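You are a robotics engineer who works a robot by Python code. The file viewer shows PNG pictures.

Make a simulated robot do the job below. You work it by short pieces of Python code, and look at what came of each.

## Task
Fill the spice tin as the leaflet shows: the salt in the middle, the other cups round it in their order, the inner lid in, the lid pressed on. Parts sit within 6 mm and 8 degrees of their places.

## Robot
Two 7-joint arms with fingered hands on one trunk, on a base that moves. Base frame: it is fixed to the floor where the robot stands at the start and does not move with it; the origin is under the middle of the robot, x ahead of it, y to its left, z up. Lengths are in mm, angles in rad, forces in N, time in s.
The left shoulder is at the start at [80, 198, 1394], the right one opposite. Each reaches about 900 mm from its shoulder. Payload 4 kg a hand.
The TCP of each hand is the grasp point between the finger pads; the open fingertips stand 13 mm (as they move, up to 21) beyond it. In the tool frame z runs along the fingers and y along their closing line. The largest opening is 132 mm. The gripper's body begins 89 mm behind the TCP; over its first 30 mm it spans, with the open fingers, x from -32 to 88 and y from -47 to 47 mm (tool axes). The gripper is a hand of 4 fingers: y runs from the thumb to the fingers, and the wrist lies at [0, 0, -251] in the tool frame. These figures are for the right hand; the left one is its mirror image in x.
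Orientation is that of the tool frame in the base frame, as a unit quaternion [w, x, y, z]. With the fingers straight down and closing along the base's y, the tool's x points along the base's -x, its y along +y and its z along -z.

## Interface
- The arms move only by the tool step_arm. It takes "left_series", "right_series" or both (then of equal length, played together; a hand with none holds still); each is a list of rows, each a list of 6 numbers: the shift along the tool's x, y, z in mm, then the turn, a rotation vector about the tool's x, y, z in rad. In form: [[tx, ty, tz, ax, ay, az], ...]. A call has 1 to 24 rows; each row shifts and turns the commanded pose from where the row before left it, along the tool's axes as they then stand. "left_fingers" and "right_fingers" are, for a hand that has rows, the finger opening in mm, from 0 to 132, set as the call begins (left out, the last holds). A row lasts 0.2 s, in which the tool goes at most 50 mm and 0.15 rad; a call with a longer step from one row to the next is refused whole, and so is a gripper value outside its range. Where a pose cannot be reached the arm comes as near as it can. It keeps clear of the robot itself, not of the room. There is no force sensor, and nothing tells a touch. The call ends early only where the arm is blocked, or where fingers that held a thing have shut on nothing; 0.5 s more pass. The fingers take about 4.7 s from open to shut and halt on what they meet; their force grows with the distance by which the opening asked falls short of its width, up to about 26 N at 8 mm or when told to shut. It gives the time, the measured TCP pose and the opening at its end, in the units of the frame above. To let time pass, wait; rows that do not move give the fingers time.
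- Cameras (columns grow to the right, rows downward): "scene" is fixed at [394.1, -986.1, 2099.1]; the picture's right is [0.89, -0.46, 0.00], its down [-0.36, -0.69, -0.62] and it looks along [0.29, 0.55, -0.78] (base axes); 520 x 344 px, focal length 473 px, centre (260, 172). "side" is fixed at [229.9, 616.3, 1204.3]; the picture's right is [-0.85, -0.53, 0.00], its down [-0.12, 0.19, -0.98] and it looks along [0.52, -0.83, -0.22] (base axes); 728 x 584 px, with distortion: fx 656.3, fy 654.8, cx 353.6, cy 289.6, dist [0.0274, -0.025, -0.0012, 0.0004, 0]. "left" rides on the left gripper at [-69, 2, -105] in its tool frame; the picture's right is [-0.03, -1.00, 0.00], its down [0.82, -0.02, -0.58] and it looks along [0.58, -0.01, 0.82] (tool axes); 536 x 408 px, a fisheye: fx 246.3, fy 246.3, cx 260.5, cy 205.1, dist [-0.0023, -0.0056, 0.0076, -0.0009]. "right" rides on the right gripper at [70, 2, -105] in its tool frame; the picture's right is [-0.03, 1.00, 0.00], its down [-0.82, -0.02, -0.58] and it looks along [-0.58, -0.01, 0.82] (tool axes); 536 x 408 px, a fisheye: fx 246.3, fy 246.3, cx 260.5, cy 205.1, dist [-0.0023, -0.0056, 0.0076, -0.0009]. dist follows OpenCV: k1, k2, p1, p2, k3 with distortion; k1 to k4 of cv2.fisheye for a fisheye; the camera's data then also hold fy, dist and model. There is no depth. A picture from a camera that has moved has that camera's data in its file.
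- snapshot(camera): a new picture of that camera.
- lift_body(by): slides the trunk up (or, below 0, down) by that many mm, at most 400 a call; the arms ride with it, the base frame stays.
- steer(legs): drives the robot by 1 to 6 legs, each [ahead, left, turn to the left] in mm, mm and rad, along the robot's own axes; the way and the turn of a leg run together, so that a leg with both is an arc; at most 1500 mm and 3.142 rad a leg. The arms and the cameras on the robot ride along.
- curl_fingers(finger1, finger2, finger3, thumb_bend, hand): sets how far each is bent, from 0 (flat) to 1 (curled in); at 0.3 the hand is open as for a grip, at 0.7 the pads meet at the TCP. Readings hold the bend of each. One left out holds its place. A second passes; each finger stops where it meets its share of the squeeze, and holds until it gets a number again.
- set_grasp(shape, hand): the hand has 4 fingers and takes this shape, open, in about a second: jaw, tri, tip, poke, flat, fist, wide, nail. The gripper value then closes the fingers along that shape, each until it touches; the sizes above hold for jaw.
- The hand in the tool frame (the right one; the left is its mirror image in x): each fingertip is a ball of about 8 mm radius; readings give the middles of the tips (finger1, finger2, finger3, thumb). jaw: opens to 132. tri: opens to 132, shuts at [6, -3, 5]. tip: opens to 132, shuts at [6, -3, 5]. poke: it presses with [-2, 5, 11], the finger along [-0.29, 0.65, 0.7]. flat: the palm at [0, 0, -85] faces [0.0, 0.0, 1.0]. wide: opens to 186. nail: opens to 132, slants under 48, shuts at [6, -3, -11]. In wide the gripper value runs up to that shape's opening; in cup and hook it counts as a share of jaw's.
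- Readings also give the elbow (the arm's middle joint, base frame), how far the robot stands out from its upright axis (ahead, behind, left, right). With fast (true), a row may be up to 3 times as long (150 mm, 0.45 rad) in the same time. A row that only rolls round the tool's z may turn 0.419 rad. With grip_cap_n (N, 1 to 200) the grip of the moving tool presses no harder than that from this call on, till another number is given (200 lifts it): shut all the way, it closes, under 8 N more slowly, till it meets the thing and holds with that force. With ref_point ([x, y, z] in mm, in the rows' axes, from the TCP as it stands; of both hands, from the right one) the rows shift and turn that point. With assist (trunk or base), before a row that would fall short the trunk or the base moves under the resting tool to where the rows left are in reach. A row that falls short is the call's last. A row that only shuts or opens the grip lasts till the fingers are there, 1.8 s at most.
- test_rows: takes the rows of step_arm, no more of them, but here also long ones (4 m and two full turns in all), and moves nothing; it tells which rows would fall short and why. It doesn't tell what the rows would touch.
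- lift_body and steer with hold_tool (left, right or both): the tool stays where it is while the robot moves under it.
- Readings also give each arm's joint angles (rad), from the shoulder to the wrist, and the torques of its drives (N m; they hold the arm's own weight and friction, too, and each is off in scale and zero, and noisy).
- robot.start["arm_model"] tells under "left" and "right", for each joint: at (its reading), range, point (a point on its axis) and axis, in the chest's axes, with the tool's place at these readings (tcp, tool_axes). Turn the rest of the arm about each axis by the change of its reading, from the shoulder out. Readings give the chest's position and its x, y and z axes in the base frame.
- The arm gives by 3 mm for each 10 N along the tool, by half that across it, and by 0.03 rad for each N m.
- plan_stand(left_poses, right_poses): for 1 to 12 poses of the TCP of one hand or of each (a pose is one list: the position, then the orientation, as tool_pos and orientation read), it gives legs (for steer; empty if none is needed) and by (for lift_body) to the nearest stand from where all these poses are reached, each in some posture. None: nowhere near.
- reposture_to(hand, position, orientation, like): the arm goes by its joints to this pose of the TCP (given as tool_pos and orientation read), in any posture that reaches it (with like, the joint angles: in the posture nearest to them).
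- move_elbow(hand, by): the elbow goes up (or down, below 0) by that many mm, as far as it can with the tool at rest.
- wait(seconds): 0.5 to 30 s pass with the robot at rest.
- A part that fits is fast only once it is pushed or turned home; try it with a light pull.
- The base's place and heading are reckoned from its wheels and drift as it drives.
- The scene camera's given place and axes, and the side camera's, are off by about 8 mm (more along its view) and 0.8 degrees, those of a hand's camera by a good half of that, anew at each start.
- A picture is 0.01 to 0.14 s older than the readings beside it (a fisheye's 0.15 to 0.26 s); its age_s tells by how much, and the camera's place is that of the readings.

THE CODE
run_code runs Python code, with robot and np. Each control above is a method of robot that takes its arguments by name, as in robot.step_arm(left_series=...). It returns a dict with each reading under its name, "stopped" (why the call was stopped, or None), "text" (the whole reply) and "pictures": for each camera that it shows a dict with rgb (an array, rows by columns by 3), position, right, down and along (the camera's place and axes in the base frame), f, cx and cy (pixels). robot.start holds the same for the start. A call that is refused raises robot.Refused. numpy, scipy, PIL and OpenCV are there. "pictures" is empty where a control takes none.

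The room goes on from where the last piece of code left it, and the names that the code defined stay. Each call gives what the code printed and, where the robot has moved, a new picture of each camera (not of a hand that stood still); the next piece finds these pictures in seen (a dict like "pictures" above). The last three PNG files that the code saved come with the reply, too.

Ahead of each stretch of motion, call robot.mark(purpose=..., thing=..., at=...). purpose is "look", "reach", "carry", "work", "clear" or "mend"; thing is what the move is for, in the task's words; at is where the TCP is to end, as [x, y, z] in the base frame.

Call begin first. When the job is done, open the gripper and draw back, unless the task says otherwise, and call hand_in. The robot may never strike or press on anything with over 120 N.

Request:
begin()

```text
The code runs in /workdir/runs/start0.
time_s: 0.0
left_tool_pos: [381.3, 74.7, 986.5]
left_orientation: [-0.001, 0.0, 1.0, 0.0]
left_grip_width: 131.7
left_shape: jaw
left_bend: [0.3, 0.3, 0.3, 0.3]
left_fingertips: [[-18.4, 74.2, 5.3], [17.9, 74.1, 5.5], [18.7, -73.6, 4.9], [-18.5, -74.1, 4.4]]
left_joint angles: [-0.387, -0.611, 1.248, 1.37, 2.011, 2.679, -2.314]
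left_joint torques: [-0.01, 6.51, 11.05, 6.14, 0.07, -0.09, -0.04]
left_elbow: [108.3, 185.7, 1143.3]
right_tool_pos: [349.7, -297.5, 986.2]
right_orientation: [0.0, 0.001, 1.0, 0.001]
right_grip_width: 131.8
right_shape: jaw
right_bend: [0.3, 0.3, 0.3, 0.3]
right_fingertips: [[17.9, 74.0, 4.9], [-18.3, 74.1, 5.3], [-17.9, -74.2, 4.7], [18.7, -74.0, 5.4]]
right_joint angles: [0.358, -0.719, 1.187, 1.567, 1.932, 2.768, 0.003]
right_joint torques: [-0.22, 4.75, 9.68, 5.72, 0.08, 0.0, 0.11]
right_elbow: [76.2, -198.3, 1132.4]
trunk travel left (down, up): [-804.0, 36.0]
robot x, y, heading: [0.1, 0.1, -0.001]
stands out: [476.0, 275.0, 306.0, 381.0]
chest position: [1.6, -0.7, 1394.1]
chest axes: [[1.0, 0.0, -0.001], [0.0, 1.0, 0.0004], [0.001, -0.0004, 1.0]]
at 0 s; pictures: scene, right, left, side
```

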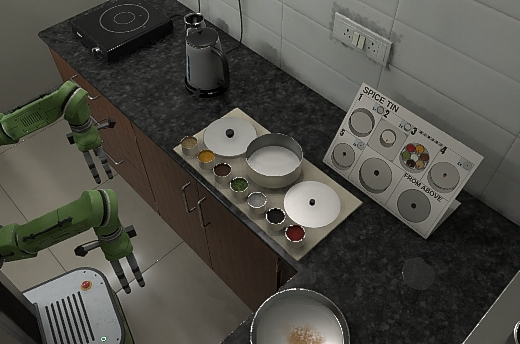

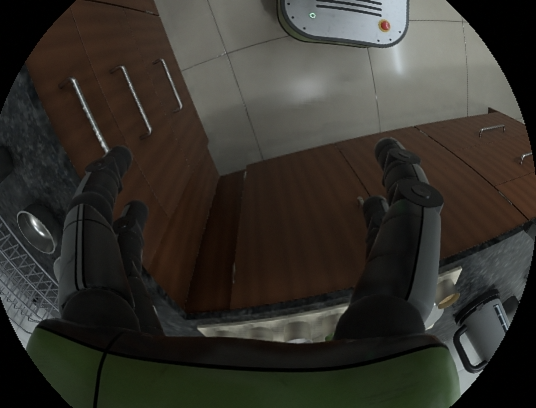

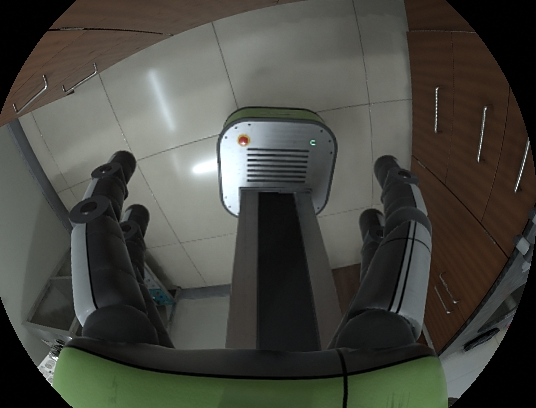

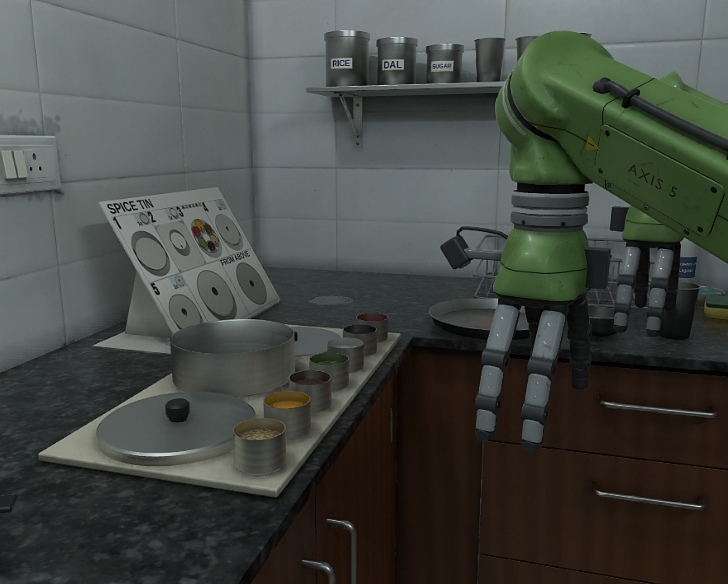

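```python
from PIL import Image
import cv2, json
print(robot.start.keys())
P=robot.start['pictures']
for k,v in P.items():
    print(k,{a:(b if a!='rgb' else b.shape) for a,b in v.items()})
print(robot.start['arm_model'])
def crop(p,box,s,name):
    im=Image.fromarray(p['rgb'] if isinstance(p,dict) else p).crop(box)
    im=im.resize((int(im.width*s),int(im.height*s)),Image.BICUBIC); im.save(name)
crop(P['scene'],(315,75,495,245),6,'a.png')
crop(P['scene'],(165,100,375,270),5,'b.png')
crop(P['side'],(20,170,420,510),3,'c.png')
```

```text
dict_keys(['stopped', 'text', 'time_s', 'left_tool_pos', 'left_orientation', 'left_grip_width', 'left_shape', 'left_bend', 'left_fingertips', 'left_joint angles', 'left_joint torques', 'left_elbow', 'right_tool_pos', 'right_orientation', 'right_grip_width', 'right_shape', 'right_bend', 'right_fingertips', 'right_joint angles', 'right_joint torques', 'right_elbow', 'trunk travel left (down, up)', 'robot x, y, heading', 'stands out', 'chest position', 'chest axes', 'pictures', 'arm_model'])
scene {'position': array([ 394.1, -986.1, 2099.1]), 'right': array([ 0.8873, -0.4612,  0.    ]), 'down': array([-0.3605, -0.6935, -0.6238]), 'along': array([ 0.2877,  0.5535, -0.7816]), 'f': 472.6, 'cx': 260.0, 'cy': 172.0, 'age_s': 0.065, 'rgb': (344, 520, 3)}
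right {'position': array([ 280. , -295.3, 1091.5]), 'right': array([ 0.0251,  0.9997, -0.    ]), 'down': array([ 0.8157, -0.0204,  0.5781]), 'along': array([ 0.5779, -0.0145, -0.816 ]), 'f': 246.3, 'cx': 260.5, 'cy': 205.1, 'fy': 246.3, 'dist': array([-0.0023, -0.0056,  0.0076, -0.0009]), 'model': 'fisheye', 'age_s': 0.237, 'rgb': (408, 536, 3)}
left {'position': array([ 449.4,   77.7, 1091.2]), 'right': array([ 0.0282, -0.9996, -0.0016]), 'down': array([-0.8152, -0.024 ,  0.5788]), 'along': array([-0.5785, -0.015 , -0.8155]), 'f': 246.3, 'cx': 260.5, 'cy': 205.1, 'fy': 246.3, 'dist': array([-0.0023, -0.0056,  0.0076, -0.0009]), 'model': 'fisheye', 'age_s': 0.183, 'rgb': (408, 536, 3)}
side {'position': array([ 229.9,  616.3, 1204.3]), 'right': array([-0.8475, -0.5308,  0.    ]), 'down': array([-0.1166,  0.1862, -0.9756]), 'along': array([ 0.5178, -0.8268, -0.2197]), 'f': 656.3, 'cx': 353.6, 'cy': 289.6, 'fy': 654.8, 'dist': array([ 0.0274, -0.025 , -0.0012,  0.0004,  0.    ]), 'model': 'radial', 'age_s': 0.067, 'rgb': (584, 728, 3)}
{'left': {'at': [-0.38711, -0.61156, 1.24721, 1.36956, 2.01114, 2.67873, -2.31413], 'range': [[-1.8675, 1.8675], [-1.15192, 2.16421], [-0.45379, 1.65806], [0.03491, 2.56563], [-2.86234, 2.86234], [-2.86234, 2.86234], [-3.00197, 3.00197]], 'point': [[78.5, 198.1, 100.2], [78.6, 198.0, 0.1], [-10.6, 234.4, -137.5], [108.7, 185.8, -251.1], [204.8, 146.6, -242.6], [379.0, 75.6, -155.0], [379.0, 75.6, -225.0]], 'axis': [[-0.001, 0.0004, 1.0], [-0.3775, -0.926, 0.0], [-0.3775, -0.926, 0.0], [-0.3775, -0.926, 0.0], [-0.8396, 0.3423, -0.4218], [-0.5865, 0.6377, 0.4993], [-0.0011, 0.0004, 1.0]], 'slides': [False, False, False, False, False, False, False], 'tcp': [379.2, 75.5, -406.4], 'tool_axes': [[-1.0, 0.0, -0.0011], [0.0, 1.0, -0.0004], [0.0011,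 -0.0004, -1.0]]}, 'right': {'at': [0.35849, -0.7189, 1.18665, 1.568, 1.93208, 2.76827, 0.00279], 'range': [[-1.8675, 1.8675], [-1.15192, 2.16421], [-0.45379, 1.65806], [0.03491, 2.56563], [-2.86234, 2.86234], [-2.86234, 2.86234], [-3.00197, 3.00197]], 'point': [[78.5, -197.0, 100.3], [78.6, -197.0, 0.3], [-24.9, -158.2, -126.2], [76.3, -196.2, -259.7], [173.1, -232.4, -248.1], [346.7, -297.5, -154.8], [346.8, -297.5, -224.8]], 'axis': [[0.001, -0.0004, -1.0], [-0.3509, -0.9364, 0.0], [-0.3509, -0.9364, 0.0], [-0.3509, -0.9364, 0.0], [0.8365, -0.3135, 0.4493], [0.8667, 0.0021, -0.4989], [0.0015, -0.0003, -1.0]], 'slides': [False, False, False, False, False, False, False], 'tcp': [347.1, -297.6, -406.2], 'tool_axes': [[-1.0, 0.0001, -0.0015], [0.0001, 1.0, -0.0003], [0.0015, -0.0003, -1.0]]}}
at 0 s; pictures: a.png, b.png, c.png
```

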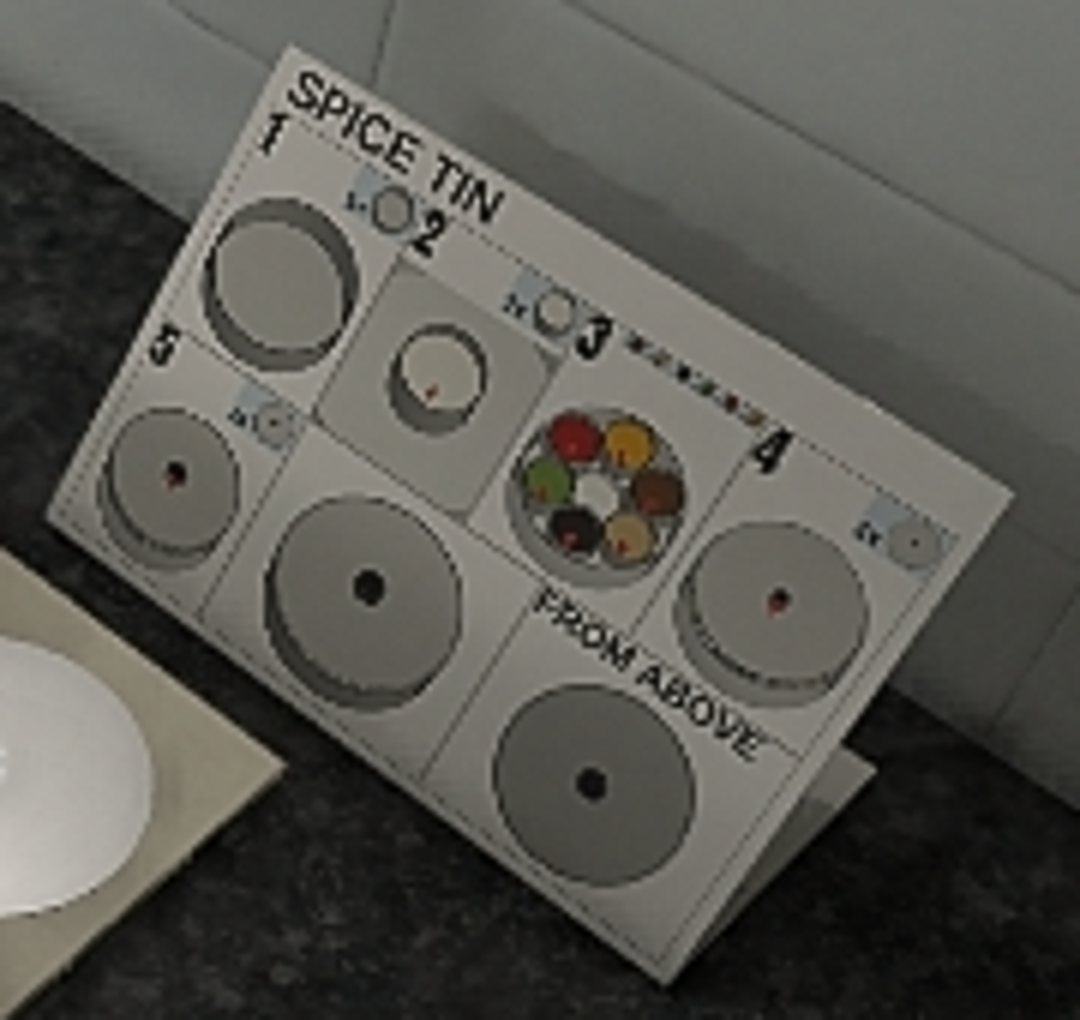

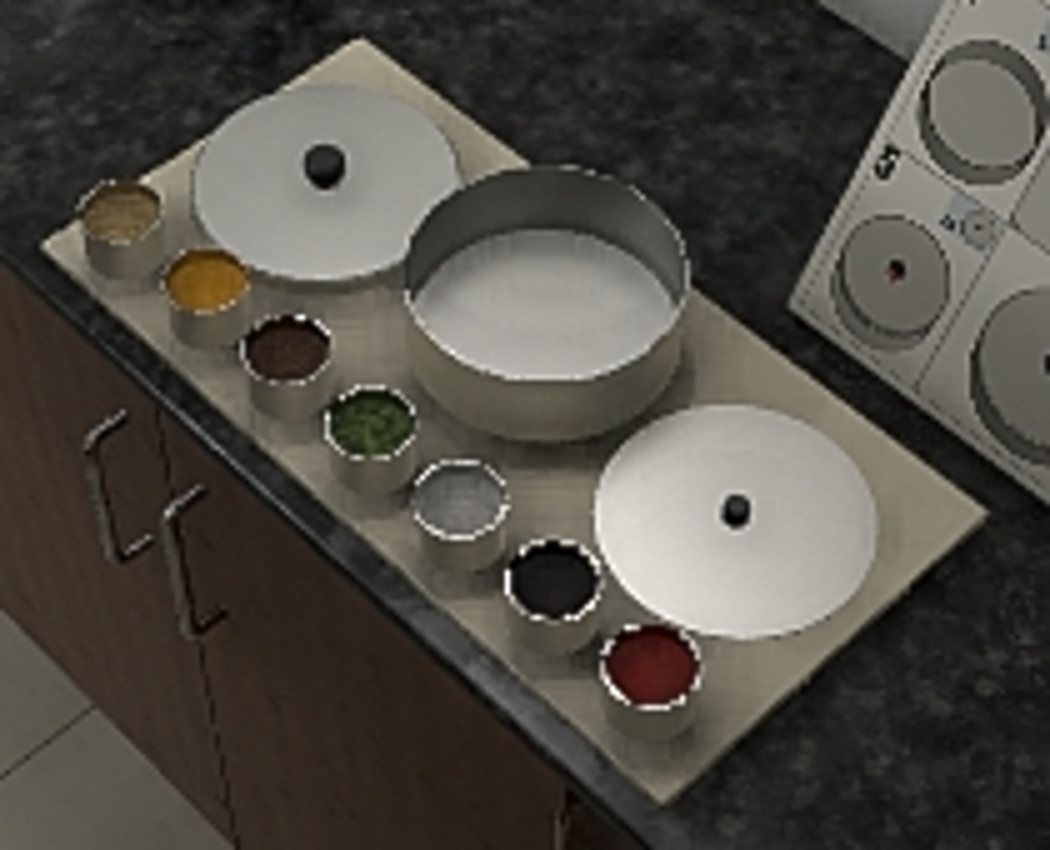

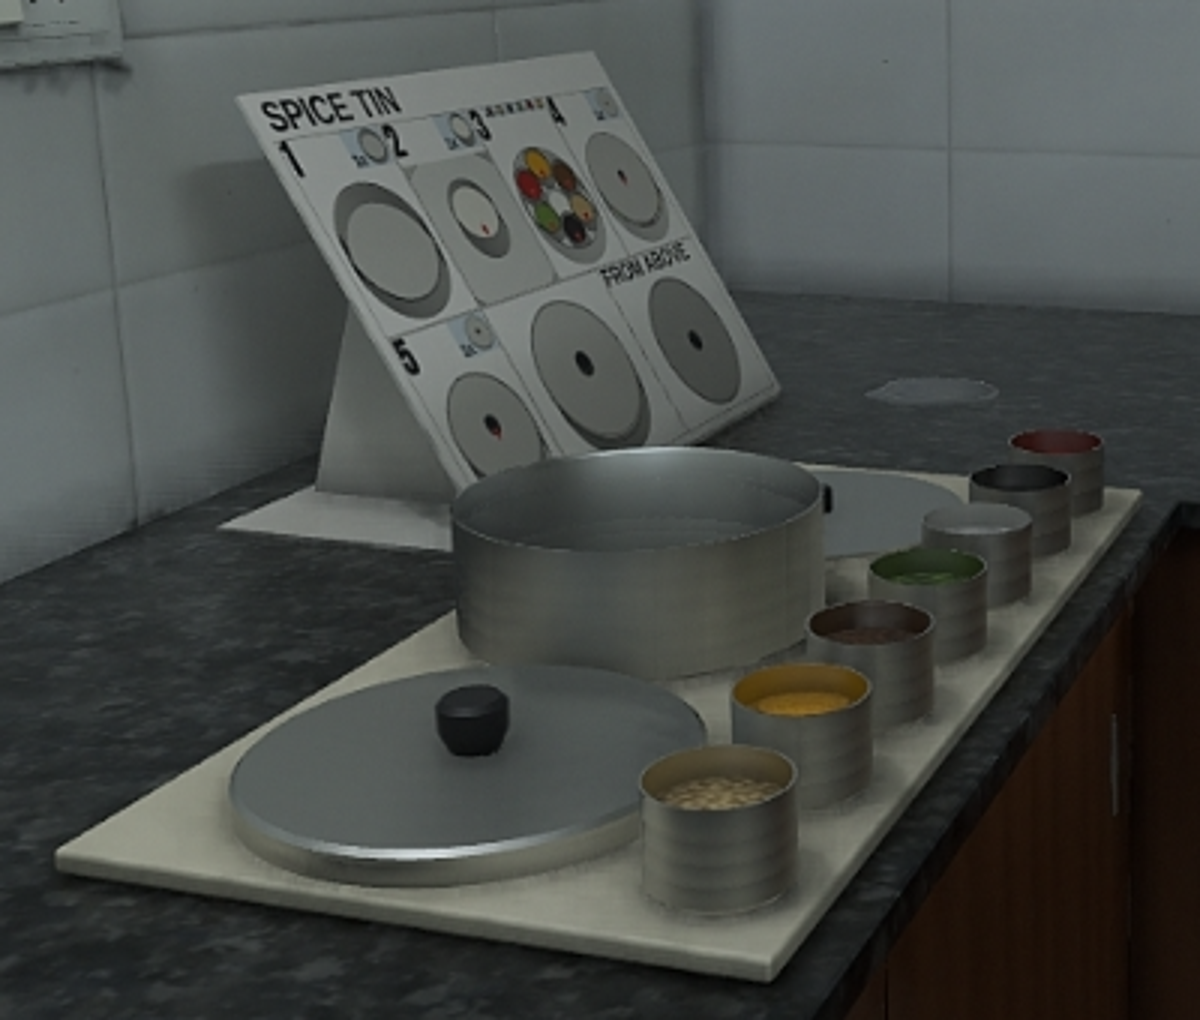

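```python
from scipy.spatial.transform import Rotation as Rot
from scipy.optimize import least_squares
np.set_printoptions(precision=3,suppress=True,linewidth=160)
def camR(c): return np.array([c['right'],c['down'],c['along']])
def proj(c,X):
    X=np.atleast_2d(np.array(X,float)); Y=(X-c['position'])@camR(c).T
    fx=c['f'];fy=c.get('fy',fx);m=c.get('model')
    if m=='fisheye':
        r=np.hypot(Y[:,0],Y[:,1]);th=np.arctan2(r,Y[:,2]);k=c['dist']
        td=th*(1+k[0]*th**2+k[1]*th**4+k[2]*th**6+k[3]*th**8)
        x=Y[:,0]/np.maximum(r,1e-9)*td;y=Y[:,1]/np.maximum(r,1e-9)*td
    else:
        x=Y[:,0]/Y[:,2];y=Y[:,1]/Y[:,2]
        if m=='radial':
            k1,k2,p1,p2,k3=c['dist'];r2=x*x+y*y;g=1+k1*r2+k2*r2**2+k3*r2**3
            x,y=x*g+2*p1*x*y+p2*(r2+2*x*x),y*g+p1*(r2+2*y*y)+2*p2*x*y
    return np.c_[fx*x+c['cx'],fy*y+c['cy']]
def ray(c,uv):
    uv=np.atleast_2d(np.array(uv,float));fx=c['f'];fy=c.get('fy',fx);m=c.get('model')
    x=(uv[:,0]-c['cx'])/fx;y=(uv[:,1]-c['cy'])/fy
    if m=='fisheye':
        td=np.hypot(x,y);th=td.copy();k=c['dist']
        for i in range(20): th=td/(1+k[0]*th**2+k[1]*th**4+k[2]*th**6+k[3]*th**8)
        s=np.sin(th)/np.maximum(td,1e-9);d=np.c_[x*s,y*s,np.cos(th)]
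    else:
        if m=='radial':
            K=np.array([[fx,0,c['cx']],[0,fy,c['cy']],[0,0,1]])
            u=cv2.undistortPoints(uv.reshape(-1,1,2),K,np.array(c['dist'])).reshape(-1,2);x,y=u.T
        d=np.c_[x,y,np.ones(len(x))]
    d=d@camR(c);return d/np.linalg.norm(d,axis=1)[:,None]
def onz(c,uv,z):
    d=ray(c,uv);t=(z-c['position'][2])/d[:,2];return c['position']+d*t[:,None]
def tri(obs):
    A=np.zeros((3,3));b=np.zeros(3)
    for c,uv in obs:
        d=ray(c,uv)[0];M=np.eye(3)-np.outer(d,d);A+=M;b+=M@c['position']
    X=np.linalg.solve(A,b)
    return X,[np.round(proj(c,X)[0]-uv,1) for c,uv in obs]
def avg(cam,n=8):
    L=[robot.snapshot(camera=cam)['pictures'][cam] for i in range(n)]
    c=dict(L[-1]);c['rgb']=np.clip(np.mean([l['rgb'].astype(float) for l in L],0)+.5,0,255).astype(np.uint8);return c
S0=avg('scene');D0=avg('side')
b=lambda x,y:(165+x/5-.5,100+y/5-.5)
c_=lambda x,y:(20+x/3-.5,170+y/3-.5)
a_=lambda x,y:(315+x/6-.5,75+y/6-.5)
pairs={'board FL':(b(41,243),c_(773,965)),'board BL':(b(361,38),c_(56,852)),'board FR':(b(663,802),c_(1141,490)),
'knob':(b(324,158),c_(472,697)),'tan':(b(121,211),c_(718,774)),'yellow':(b(206,282),c_(801,686)),'brown':(b(287,349),c_(870,620)),'green':(b(371,421),c_(927,566)),
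'salt':(b(461,498),c_(977,518)),'black':(b(553,578),c_(1020,477)),'red':(b(651,665),c_(1056,441)),'tin':(b(547,273),c_(638,498)),
'leafTL':(a_(290,43),c_(236,96)),'leafTR':(a_(1014,493),c_(593,51)),'leafBR':(a_(668,982),c_(780,388))}
for k,(u,v) in pairs.items(): print(k,*tri([(S0,u),(D0,v)]))
src=np.float32([a_(290,43),a_(1014,493),a_(668,982),a_(46,518)])
H=cv2.getPerspectiveTransform(src,np.float32([[0,0],[1200,0],[1200,850],[0,850]]))
Image.fromarray(cv2.warpPerspective(S0['rgb'],H,(1200,850),flags=cv2.INTER_CUBIC)).save('a.png')
```

```text
board FL [628.344 133.678 850.533] [array([-0.4,  0.6]), array([-2. , -1.1])]
board BL [917.319 214.15  851.497] [array([-0.3,  0.8]), array([-2.3, -1.6])]
board FR [ 795.144 -447.324  850.438] [array([-0.6,  0.8]), array([-1.3, -0.7])]
knob [826.685  82.318 888.523] [array([-0.3,  0.6]), array([-1.5, -1. ])]
tan [680.479  97.297 894.416] [array([-0.2,  0.3]), array([-0.9, -0.5])]
yellow [707.316  12.13  893.844] [array([-0.1,  0.2]), array([-0.5, -0.3])]
brown [730.26  -66.659 894.269] [array([-0.3,  0.5]), array([-1.2, -0.7])]
green [ 752.959 -145.188  893.684] [array([-0.4,  0.6]), array([-1.4, -0.8])]
salt [ 775.99  -225.571  893.641] [array([-0.5,  0.8]), array([-1.6, -0.9])]
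black [ 797.998 -304.534  893.826] [array([-0.6,  0.9]), array([-1.6, -0.9])]
red [ 820.768 -384.55   893.349] [array([-0.5,  0.7]), array([-1.2, -0.7])]
tin [ 903.159 -103.95   915.405] [array([-0.3,  0.7]), array([-1.3, -0.9])]
leafTL [1211.604 -115.061 1107.123] [array([-0.4,  1.7]), array([-2.3, -2.4])]
leafTR [1324.202 -524.205 1106.655] [array([-0.7,  2. ]), array([-1.9, -1.8])]
leafBR [1179.951 -564.165  845.95 ] [array([-0.7,  1.4]), array([-1.7, -1.2])]
at 0 s; pictures: a.png
```

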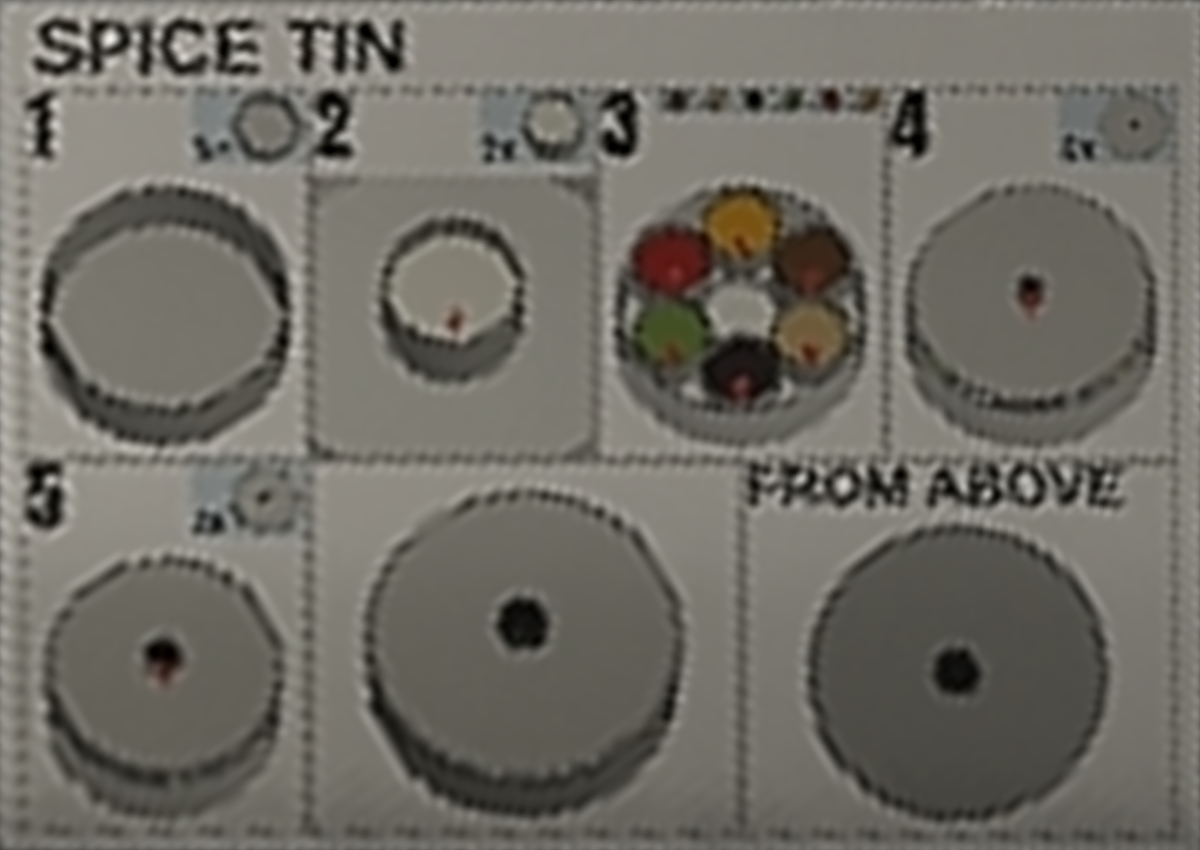

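```python
def gam(a,g=0.6): return (255*(a/255.)**g).astype(np.uint8)
crop(gam(D0['rgb']),(430,200,700,470),4,'a.png')
crop(gam(S0['rgb']),(50,90,170,300),5,'b.png')
R0=avg('right');L0=avg('left')
crop(gam(R0['rgb']),(0,0,536,408),2.2,'c.png')
```

```text
at 0 s; pictures: a.png, b.png, c.png
```

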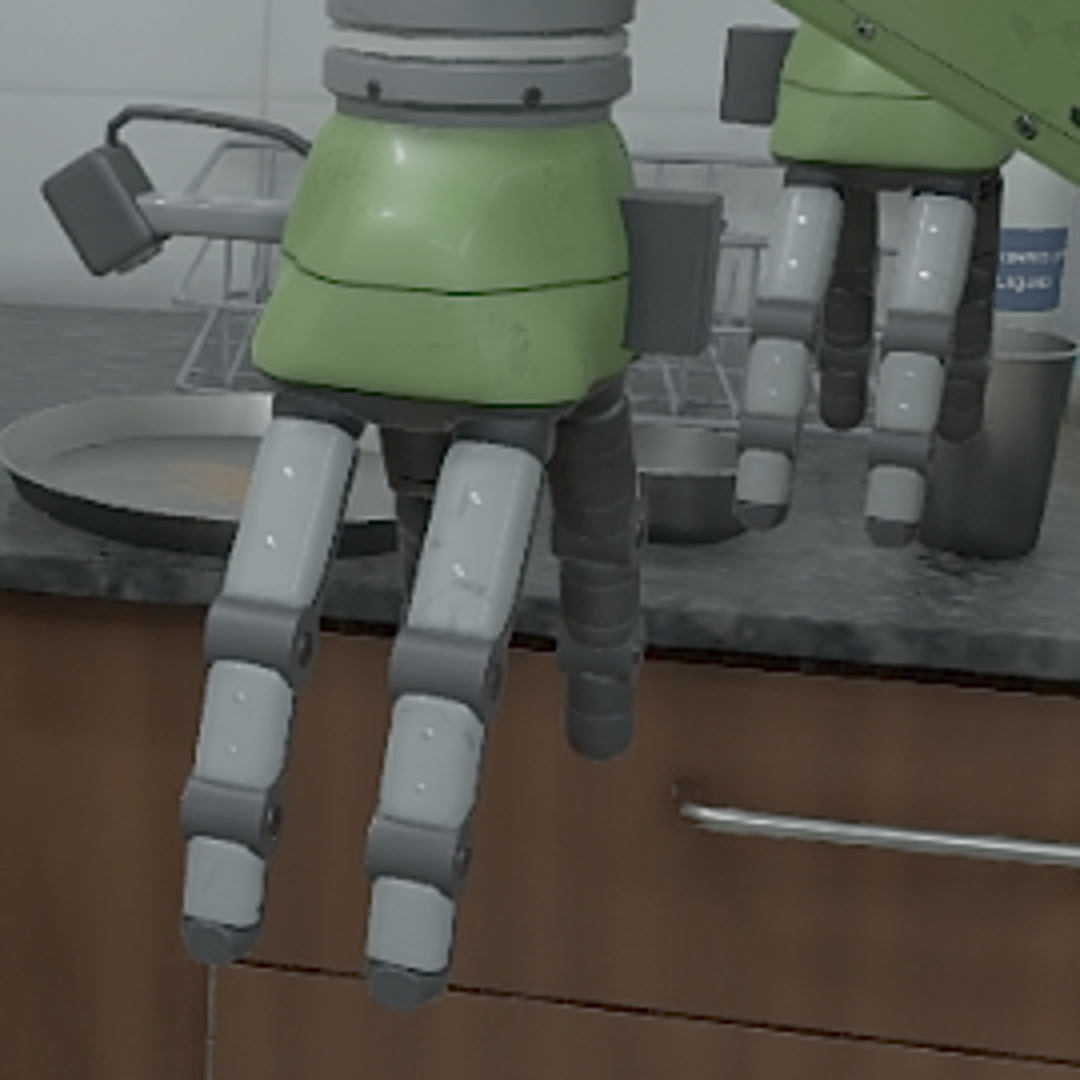

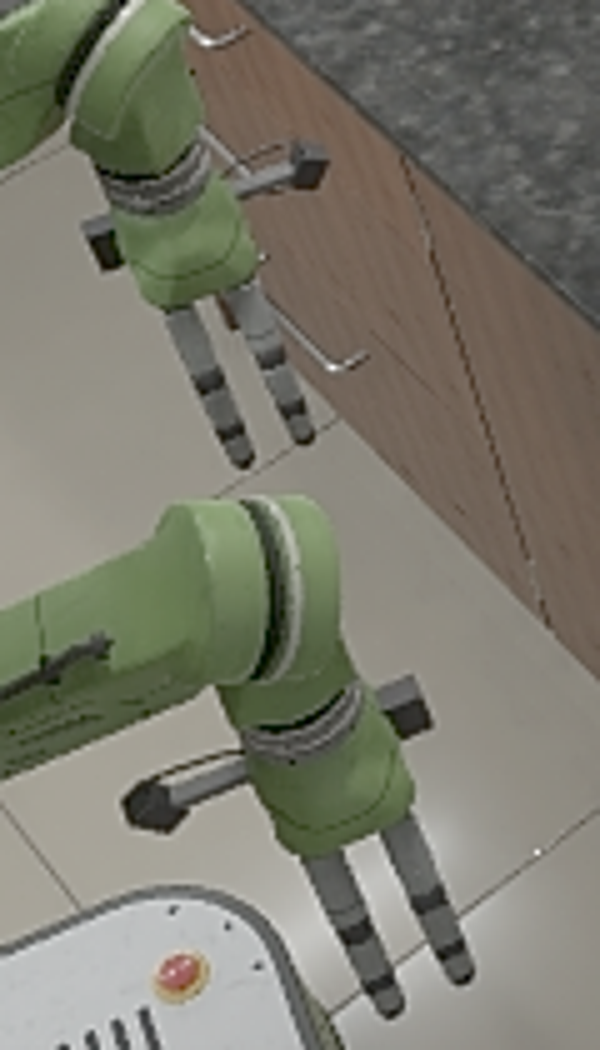

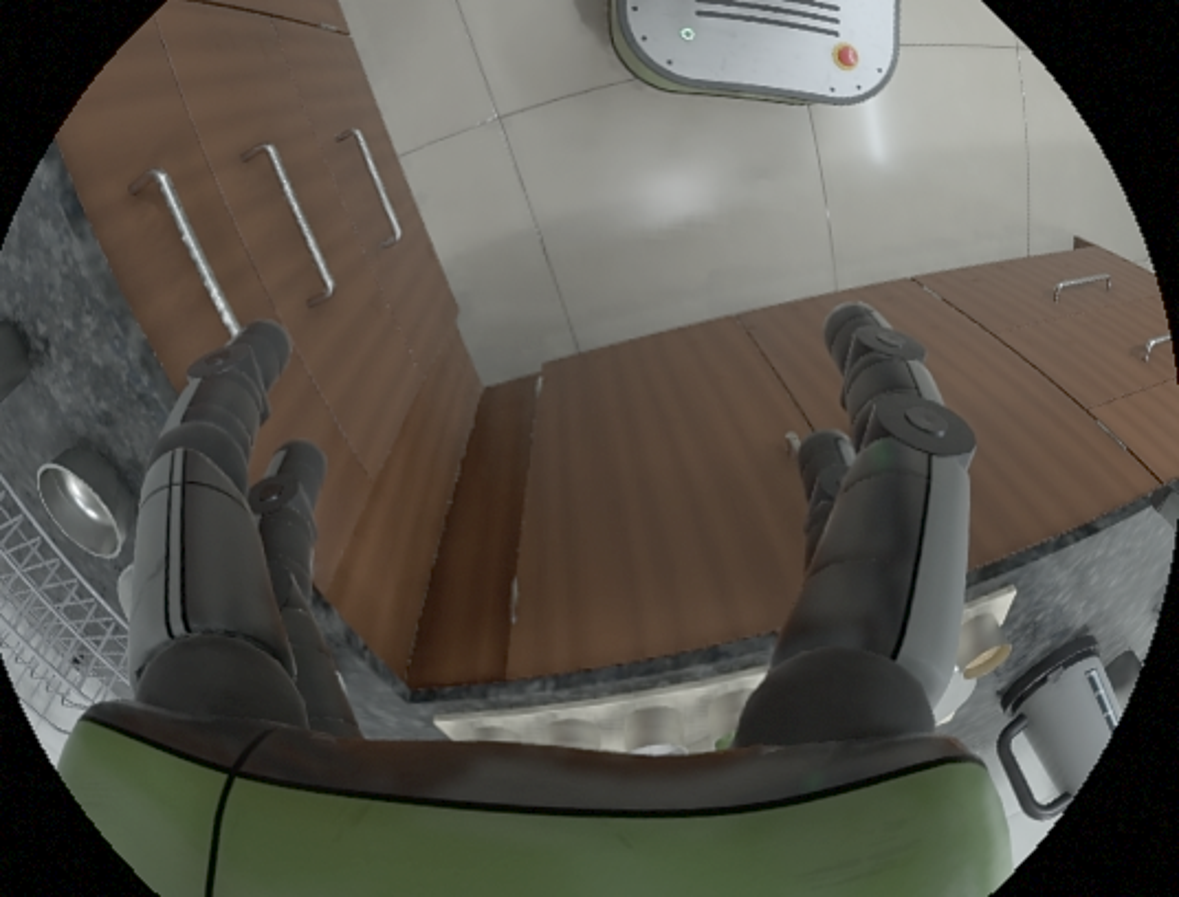

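```python
crop(gam(D0['rgb'],.7),(160,305,310,405),8,'a.png')
crop(gam(D0['rgb'],.7),(220,365,340,485),8,'b.png')
crop(gam(D0['rgb'],.7),(280,300,410,400),9,'c.png')
```

```text
at 0 s; pictures: a.png, b.png, c.png
```

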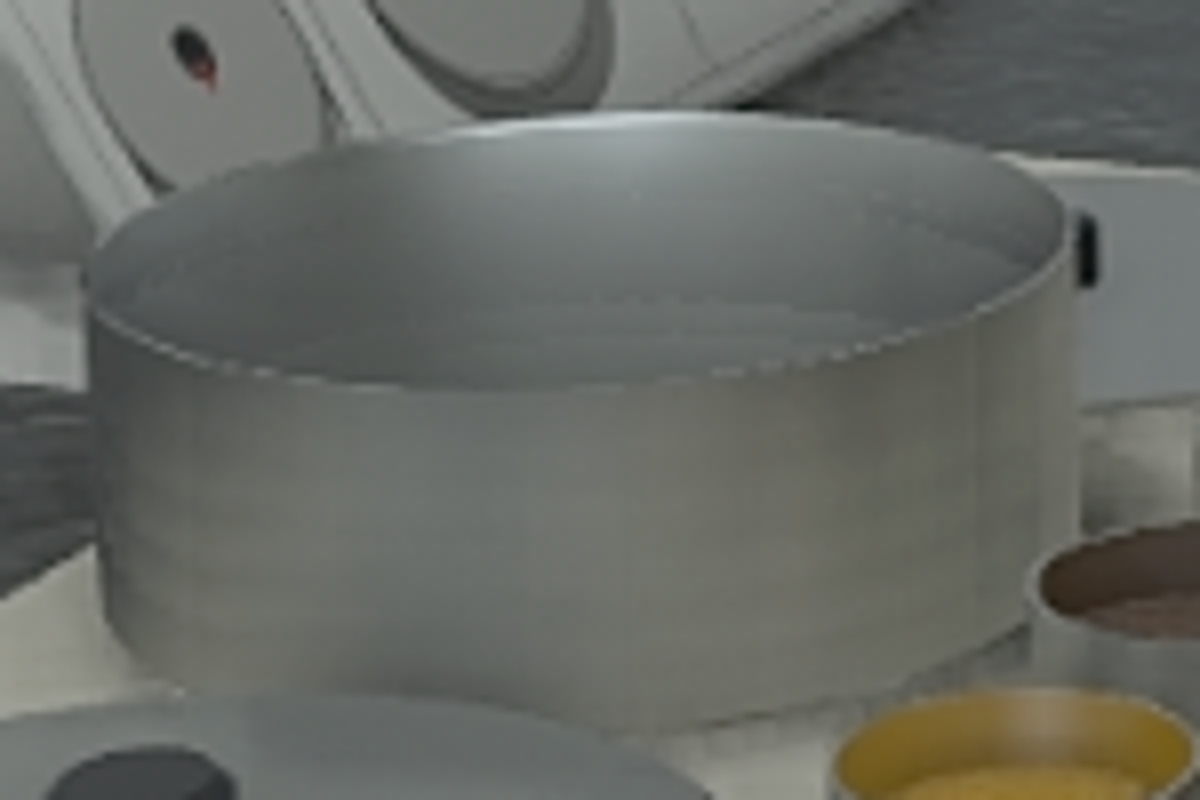

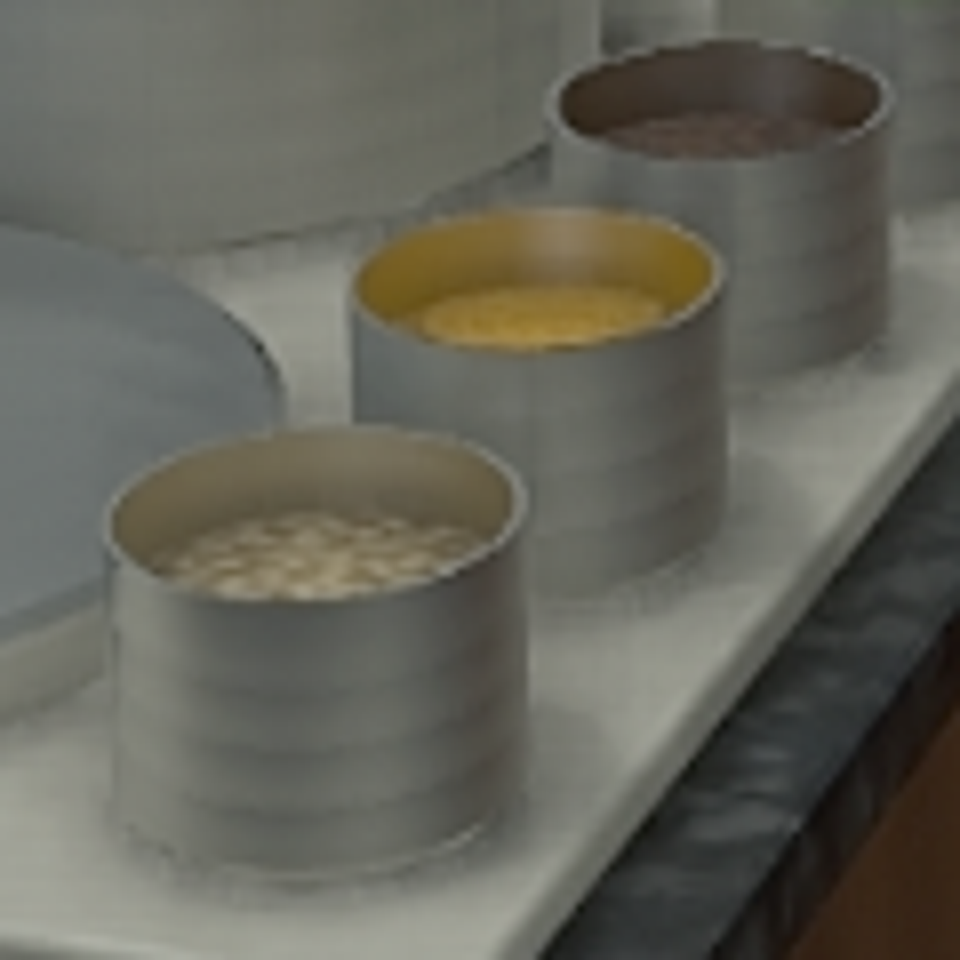

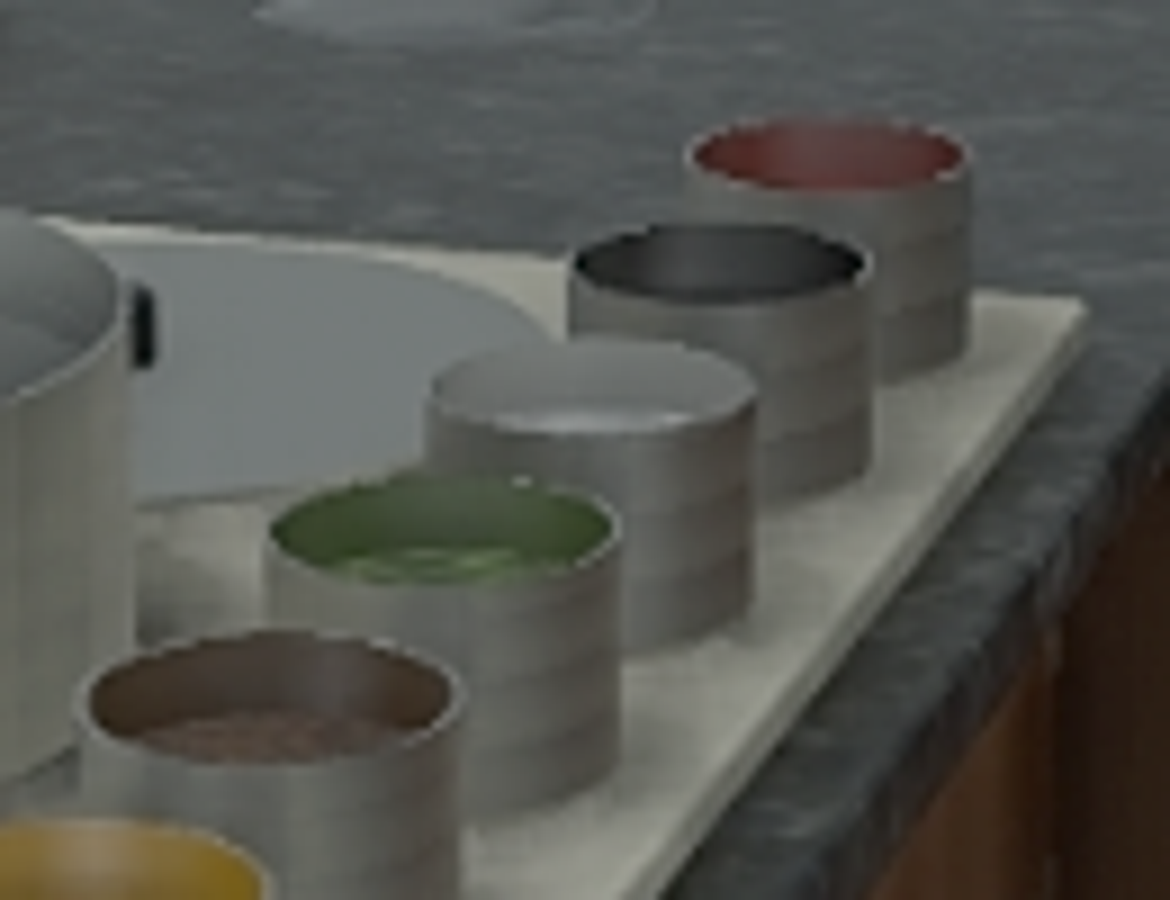

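```python
def px(box,s): return lambda pts: np.array(pts,float).reshape(-1,2)/s+np.array(box[:2])-.5
def fitc(Pn):
    A=np.c_[2*Pn[:,:2],np.ones(len(Pn))];s=np.linalg.lstsq(A,(Pn[:,:2]**2).sum(1),rcond=None)[0]
    return s[0],s[1],np.sqrt(s[2]+s[0]**2+s[1]**2)
def circ(x,y,z,r,n=360):
    a=np.linspace(0,2*np.pi,n,endpoint=False);return np.c_[x+r*np.cos(a),y+r*np.sin(a),np.full(n,z)]
def cres(c,uv,x,y,z,r):
    # signed pixel distance from the projected circle
    f=lambda u:np.hypot(*(onz(c,u,z)[:,:2]-[x,y]).T)-r
    f0=f(uv);gx=(f(uv+[.2,0])-f0)/.2;gy=(f(uv+[0,.2])-f0)/.2
    return f0/np.hypot(gx,gy)
def fitcz(c,uv,z):
    s=least_squares(lambda p:cres(c,uv,p[0],p[1],z,p[2]),fitc(onz(c,uv,z)));return s.x,np.std(s.fun)
A=px((160,305),8);B=px((220,365),8);C=px((280,300),9)
side_rim={'tin':A([(82,283),(130,218),(250,168),(450,124),(660,110),(850,120),(1000,158),(1074,228),(1030,287),(900,340),(720,377),(500,392),(300,383),(160,348)]),
'tan':B([(103,526),(160,462),(250,432),(340,423),(440,435),(500,462),(528,502),(490,556),(400,595),(290,606),(180,592),(120,560)]),
'yellow':B([(349,290),(400,236),(480,211),(560,205),(660,218),(727,270),(690,317),(610,346),(520,353),(420,341),(365,315)]),
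'brown':B([(549,104),(600,58),(720,38),(830,50),(893,97),(850,141),(720,163),(600,148)]),
'green':C([(262,537),(320,490),(450,470),(560,484),(623,524),(570,570),(440,589),(320,578)]),
'salt':C([(424,392),(480,352),(600,337),(700,349),(760,386),(710,421),(590,436),(480,427)]),
'black':C([(568,266),(620,232),(720,221),(820,232),(874,264),(820,295),(720,305),(620,297)]),
'red':C([(686,154),(740,124),(830,116),(920,126),(973,156),(920,186),(830,194),(740,186)])}
for k,v in side_rim.items(): print(k,fitcz(D0,v,915.4 if k=='tin' else 894))
# bottoms
x,y,r=fitcz(D0,side_rim['tan'],894)[0]
print('tan bottom',least_squares(lambda p:cres(D0,B([(160,858),(290,882),(400,868),(480,832)]),x,y,p[0],r-1),[850]).x)
x,y,r=fitcz(D0,side_rim['tin'],915.4)[0]
print('tin bottom',least_squares(lambda p:cres(D0,A([(130,660),(175,685),(700,728),(850,700),(980,655)]),x,y,p[0],r-1),[850]).x)
def pose(r,h='right'):
    q=r[h+'_orientation'];return np.array(r[h+'_tool_pos'],float),Rot.from_quat([q[1],q[2],q[3],q[0]]).as_matrix()
def tipsW(r,h='right'):
    p,R=pose(r,h);return p+np.array(r[h+'_fingertips'])@R.T
from PIL import ImageDraw
def view(c,box,s,name,curves=(),balls=(),g=.7,pts=None):
    im=Image.fromarray(gam(c['rgb'],g)).crop(box);im=im.resize((int(im.width*s),int(im.height*s)),Image.BICUBIC);d=ImageDraw.Draw(im)
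    T=lambda u:(u+.5-np.array(box[:2]))*s
    for X in curves:
        for u in T(proj(c,X)): d.ellipse([u[0]-1,u[1]-1,u[0]+1,u[1]+1],fill=(255,0,255))
    for X,r in balls:
        v=X-c['position'];v/=np.linalg.norm(v);e1=np.cross(v,[0.1,0.2,1]);e1/=np.linalg.norm(e1);e2=np.cross(v,e1)
        a=np.linspace(0,2*np.pi,24,endpoint=False)[:,None]
        for u in T(proj(c,X+r*(np.cos(a)*e1+np.sin(a)*e2))): d.ellipse([u[0]-1,u[1]-1,u[0]+1,u[1]+1],fill=(0,255,255))
    if pts is not None:
        for u in T(pts): d.ellipse([u[0]-1.5,u[1]-1.5,u[0]+1.5,u[1]+1.5],fill=(0,255,0))
    im.save(name)
bl=[(X,8) for h in('left','right') for X in tipsW(robot.start,h)]
view(D0,(460,290,680,470),5,'a.png',balls=bl)
view(S0,(75,150,165,305),7,'b.png',balls=bl)
view(R0,(70,120,440,250),3.5,'c.png',balls=bl[4:],g=.5)
```

```text
tin (array([ 901.089, -106.149,   93.259]), np.float64(0.20411597889020192))
tan (array([677.471,  98.913,  29.196]), np.float64(0.19395491298585335))
yellow (array([703.637,  15.036,  29.226]), np.float64(0.1678144592340527))
brown (array([725.907, -63.841,  29.335]), np.float64(0.212948648231575))
green (array([ 748.109, -142.18 ,   29.614]), np.float64(0.1480330311893484))
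salt (array([ 769.87 , -220.908,   29.543]), np.float64(0.12078886921371465))
black (array([ 791.662, -299.786,   28.903]), np.float64(0.09146905635542074))
red (array([ 814.271, -378.596,   29.197]), np.float64(0.12101281767762245))
tan bottom [853.154]
tin bottom [849.516]
at 0 s; pictures: a.png, b.png, c.png
```

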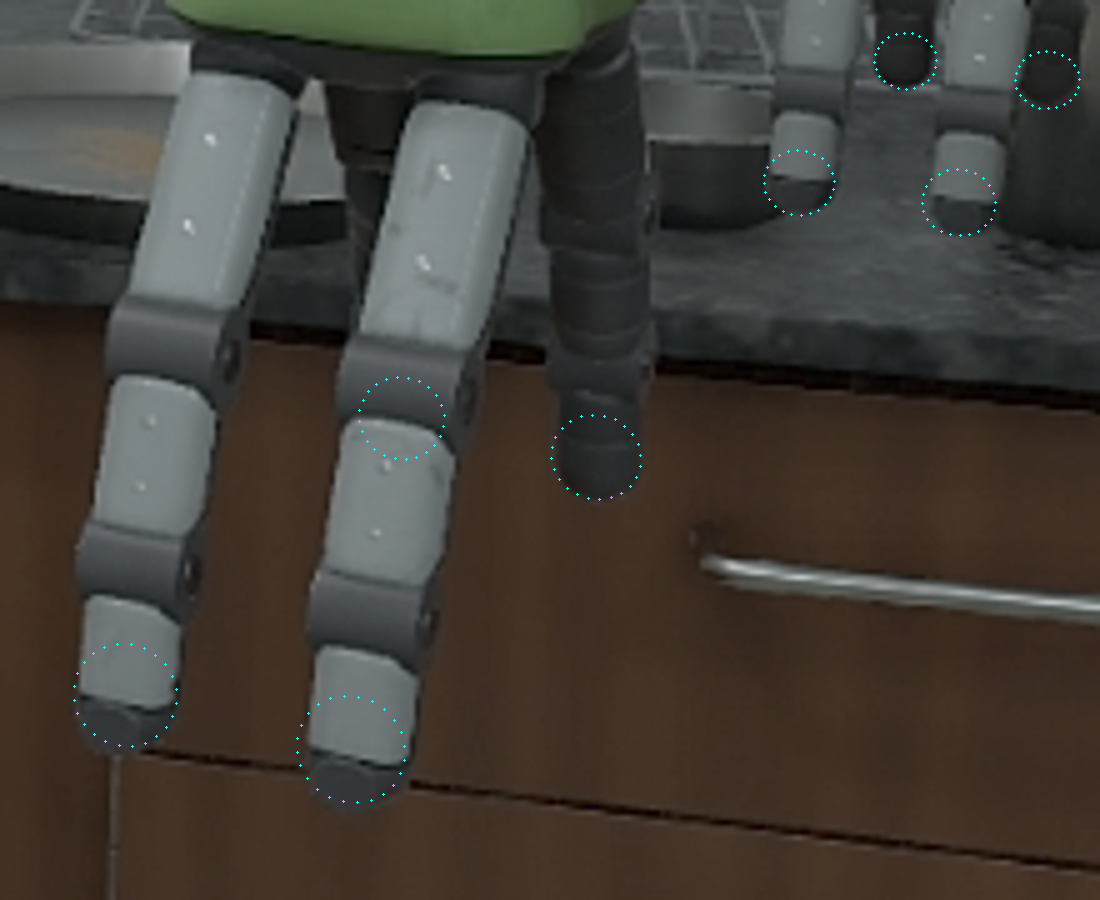

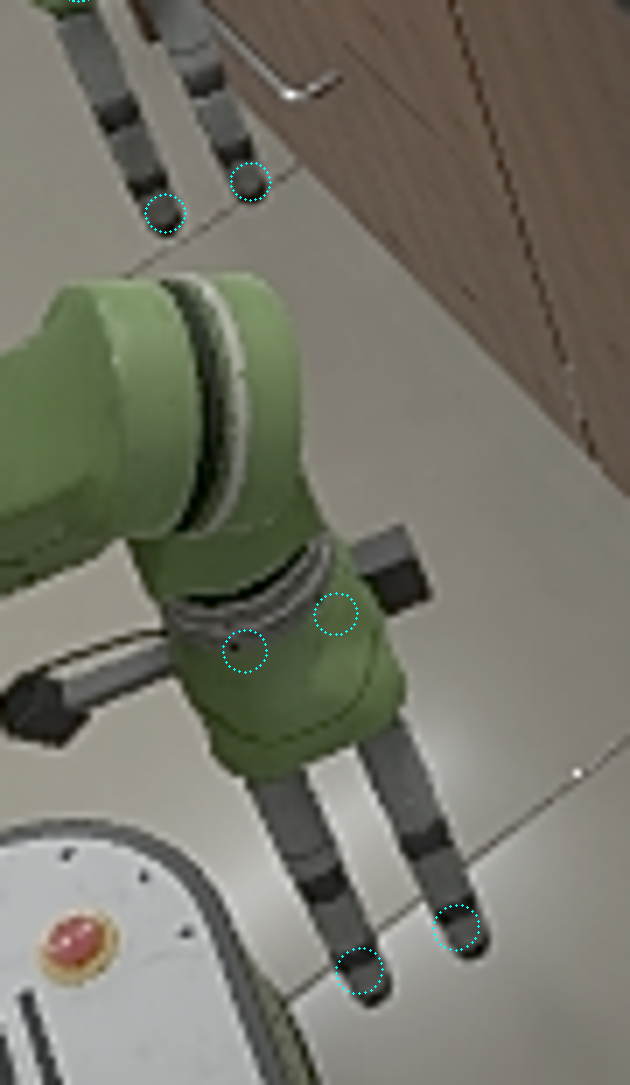

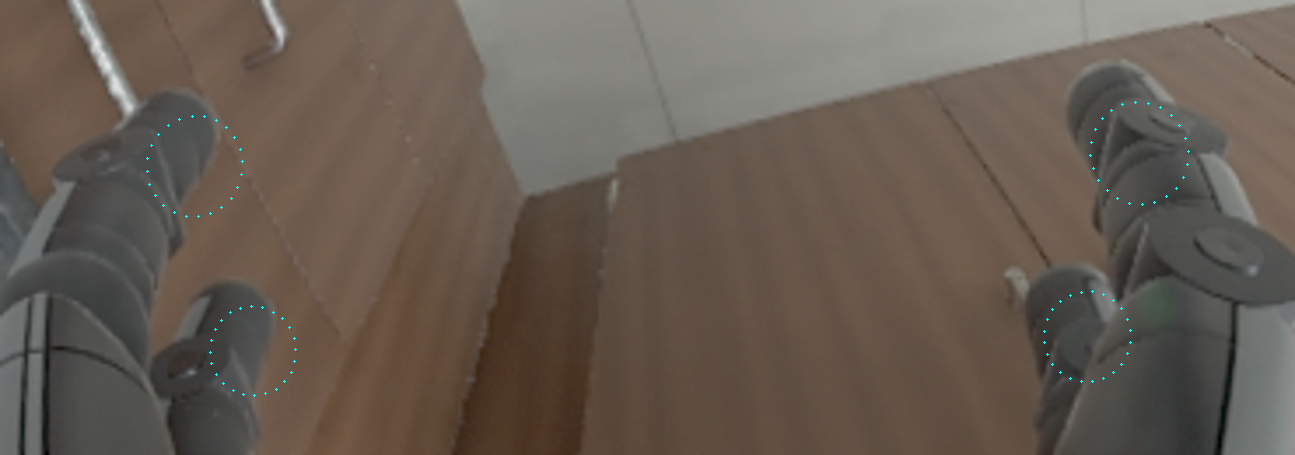

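```python
def onplane(c,uv,n,d):
    r=ray(c,uv);n=np.array(n,float);t=(d-c['position']@n)/(r@n);return c['position']+r*t[:,None]
A=px((460,290),5)
print('joints',onplane(D0,A([(230,358),(192,573)]),[1,0,0],399.5-9.5)-[381.3,74.7,986.5],onplane(D0,A([(466,400),(427,622)]),[1,0,0],363.3-9.5)-[381.3,74.7,986.5])
Rr=px((0,0),2.2)
X,e=tri([(S0,(86,285)),(R0,Rr([(846,55)])[0]),(L0,(243,140))]);print('button',X,e)
print('base top outline',onz(L0,[(275,118),(222,160),(336,160),(228,128),(326,128)],X[2]-15), onz(L0,[(275,106),(217,160),(339,160)],60))
HN=np.radians(16.0);nv=np.array([np.cos(HN),np.sin(HN),0]);tv=np.array([-np.sin(HN),np.cos(HN),0])
nt=lambda X:np.c_[np.atleast_2d(X)@nv,np.atleast_2d(X)@tv,np.atleast_2d(X)[:,2]]
print('counter edge',nt(onz(S0,[(165,150),(296,270),(222,342),(38,35)],843)))
AM=robot.start['arm_model']['right']
def fk(q,AM=AM):
    R=np.eye(3);t=np.zeros(3);pts=[]
    for i in range(7):
        p=np.array(AM['point'][i]);pts.append(R@p+t)
        Ri=Rot.from_rotvec(np.array(AM['axis'][i])*(q[i]-AM['at'][i])).as_matrix()
        t=t+R@(p-Ri@p);R=R@Ri
    return R@np.array(AM['tcp'])+t,R@np.array(AM['tool_axes']).T,np.array(pts)
def Rz(a): return Rot.from_rotvec([0,0,a]).as_matrix()
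def Rdown(phi): # tool x (camera side) points along azimuth phi (deg, from the board's normal)
    a=np.radians(phi)+HN;x=np.array([np.cos(a),np.sin(a),0]);z=np.array([0,0,-1.]);return np.c_[x,np.cross(z,x),z]
lo,hi=np.array(AM['range']).T
def ik(p,R,q0):
    l=lo.copy();h=hi.copy();l[6]=-9;h[6]=9
    def f(q):
        a,b,_=fk(q);return np.r_[a-p,300*Rot.from_matrix(b@R.T).as_rotvec(),1*(q[2]-q[3]*0.757)]
    s=least_squares(f,q0,bounds=(l,h));return s.x,np.linalg.norm(s.fun[:6])
def trystand(n,t,hd,dz=0):
    bp=n*nv+t*tv+[0,0,1394+dz];Rb=Rz(HN+np.radians(hd))
    for name,(a,b_,z,phi) in {'tin':(839,-349,900,180),'tin hi':(839,-349,985,180),'far':(881,-349,900,180),'red place':(860,-313,900,180),'green':(680,-347,900,180),'green hi':(680,-347,985,180),'tan':(680,-94,900,180),'red':(680,-596,900,180),'lid':(817,-149,880,180),'inner':(830,-550,870,180)}.items():
        q,e=ik(Rb.T@(a*nv+b_*tv+[0,0,z]-bp),Rb.T@Rdown(phi),np.array(AM['at']))
        print(name,q,round(e,1),'neutral',round(180-np.degrees(q[6])))
trystand(190,-230,35)
```

```text
joints [[ 8.7   60.606 48.966]
 [ 8.7   73.424 17.276]] [[-27.5    58.054  48.1  ]
 [-27.5    71.71   16.819]]
button [137.98  132.351 236.715] [array([-1.5, -0. ]), array([-0.1,  0.4]), array([ 0.5, -1.2])]
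base top outline [[ 216.882   20.566  221.715]
 [  43.777  217.867  221.715]
 [  61.517 -232.527  221.715]
 [ 174.999  190.376  221.715]
 [ 190.83  -171.59   221.715]] [[ 226.938   12.545   60.   ]
 [ -31.818  267.489   60.   ]
 [  -9.561 -305.251   60.   ]]
counter edge [[ 621.531  -25.953  843.   ]
 [ 621.228 -666.682  843.   ]
 [ 328.468 -676.927  843.   ]
 [ 617.288  909.55   843.   ]]
tin [0.617 0.108 0.7   0.925 2.393 2.153 0.817] 0.0 neutral 133
tin hi [0.617 0.122 0.792 1.046 2.102 2.569 0.526] 0.0 neutral 150
far [0.616 0.318 0.58  0.767 2.453 2.048 0.877] 0.0 neutral 130
red place [0.543 0.215 0.64  0.845 2.423 2.103 0.92 ] 0.0 neutral 127
green [ 0.613 -0.606  1.034  1.366  2.331  2.254  0.758] 0.0 neutral 137
green hi [ 0.613 -0.59   1.134  1.498  1.908  2.794  0.336] 0.0 neutral 161
tan [-0.069 -0.209  0.863  1.14   2.332  2.252  1.441] 0.0 neutral 97
red [ 1.285 -0.216  0.866  1.144  2.33   2.254  0.086] 0.0 neutral 175
lid [0.197 0.213 0.618 0.816 2.468 2.023 1.31 ] 0.0 neutral 105
inner [1.026 0.297 0.558 0.737 2.509 1.942 0.524] 0.0 neutral 150
at 0 s; pictures: none, as the robot has not moved
```

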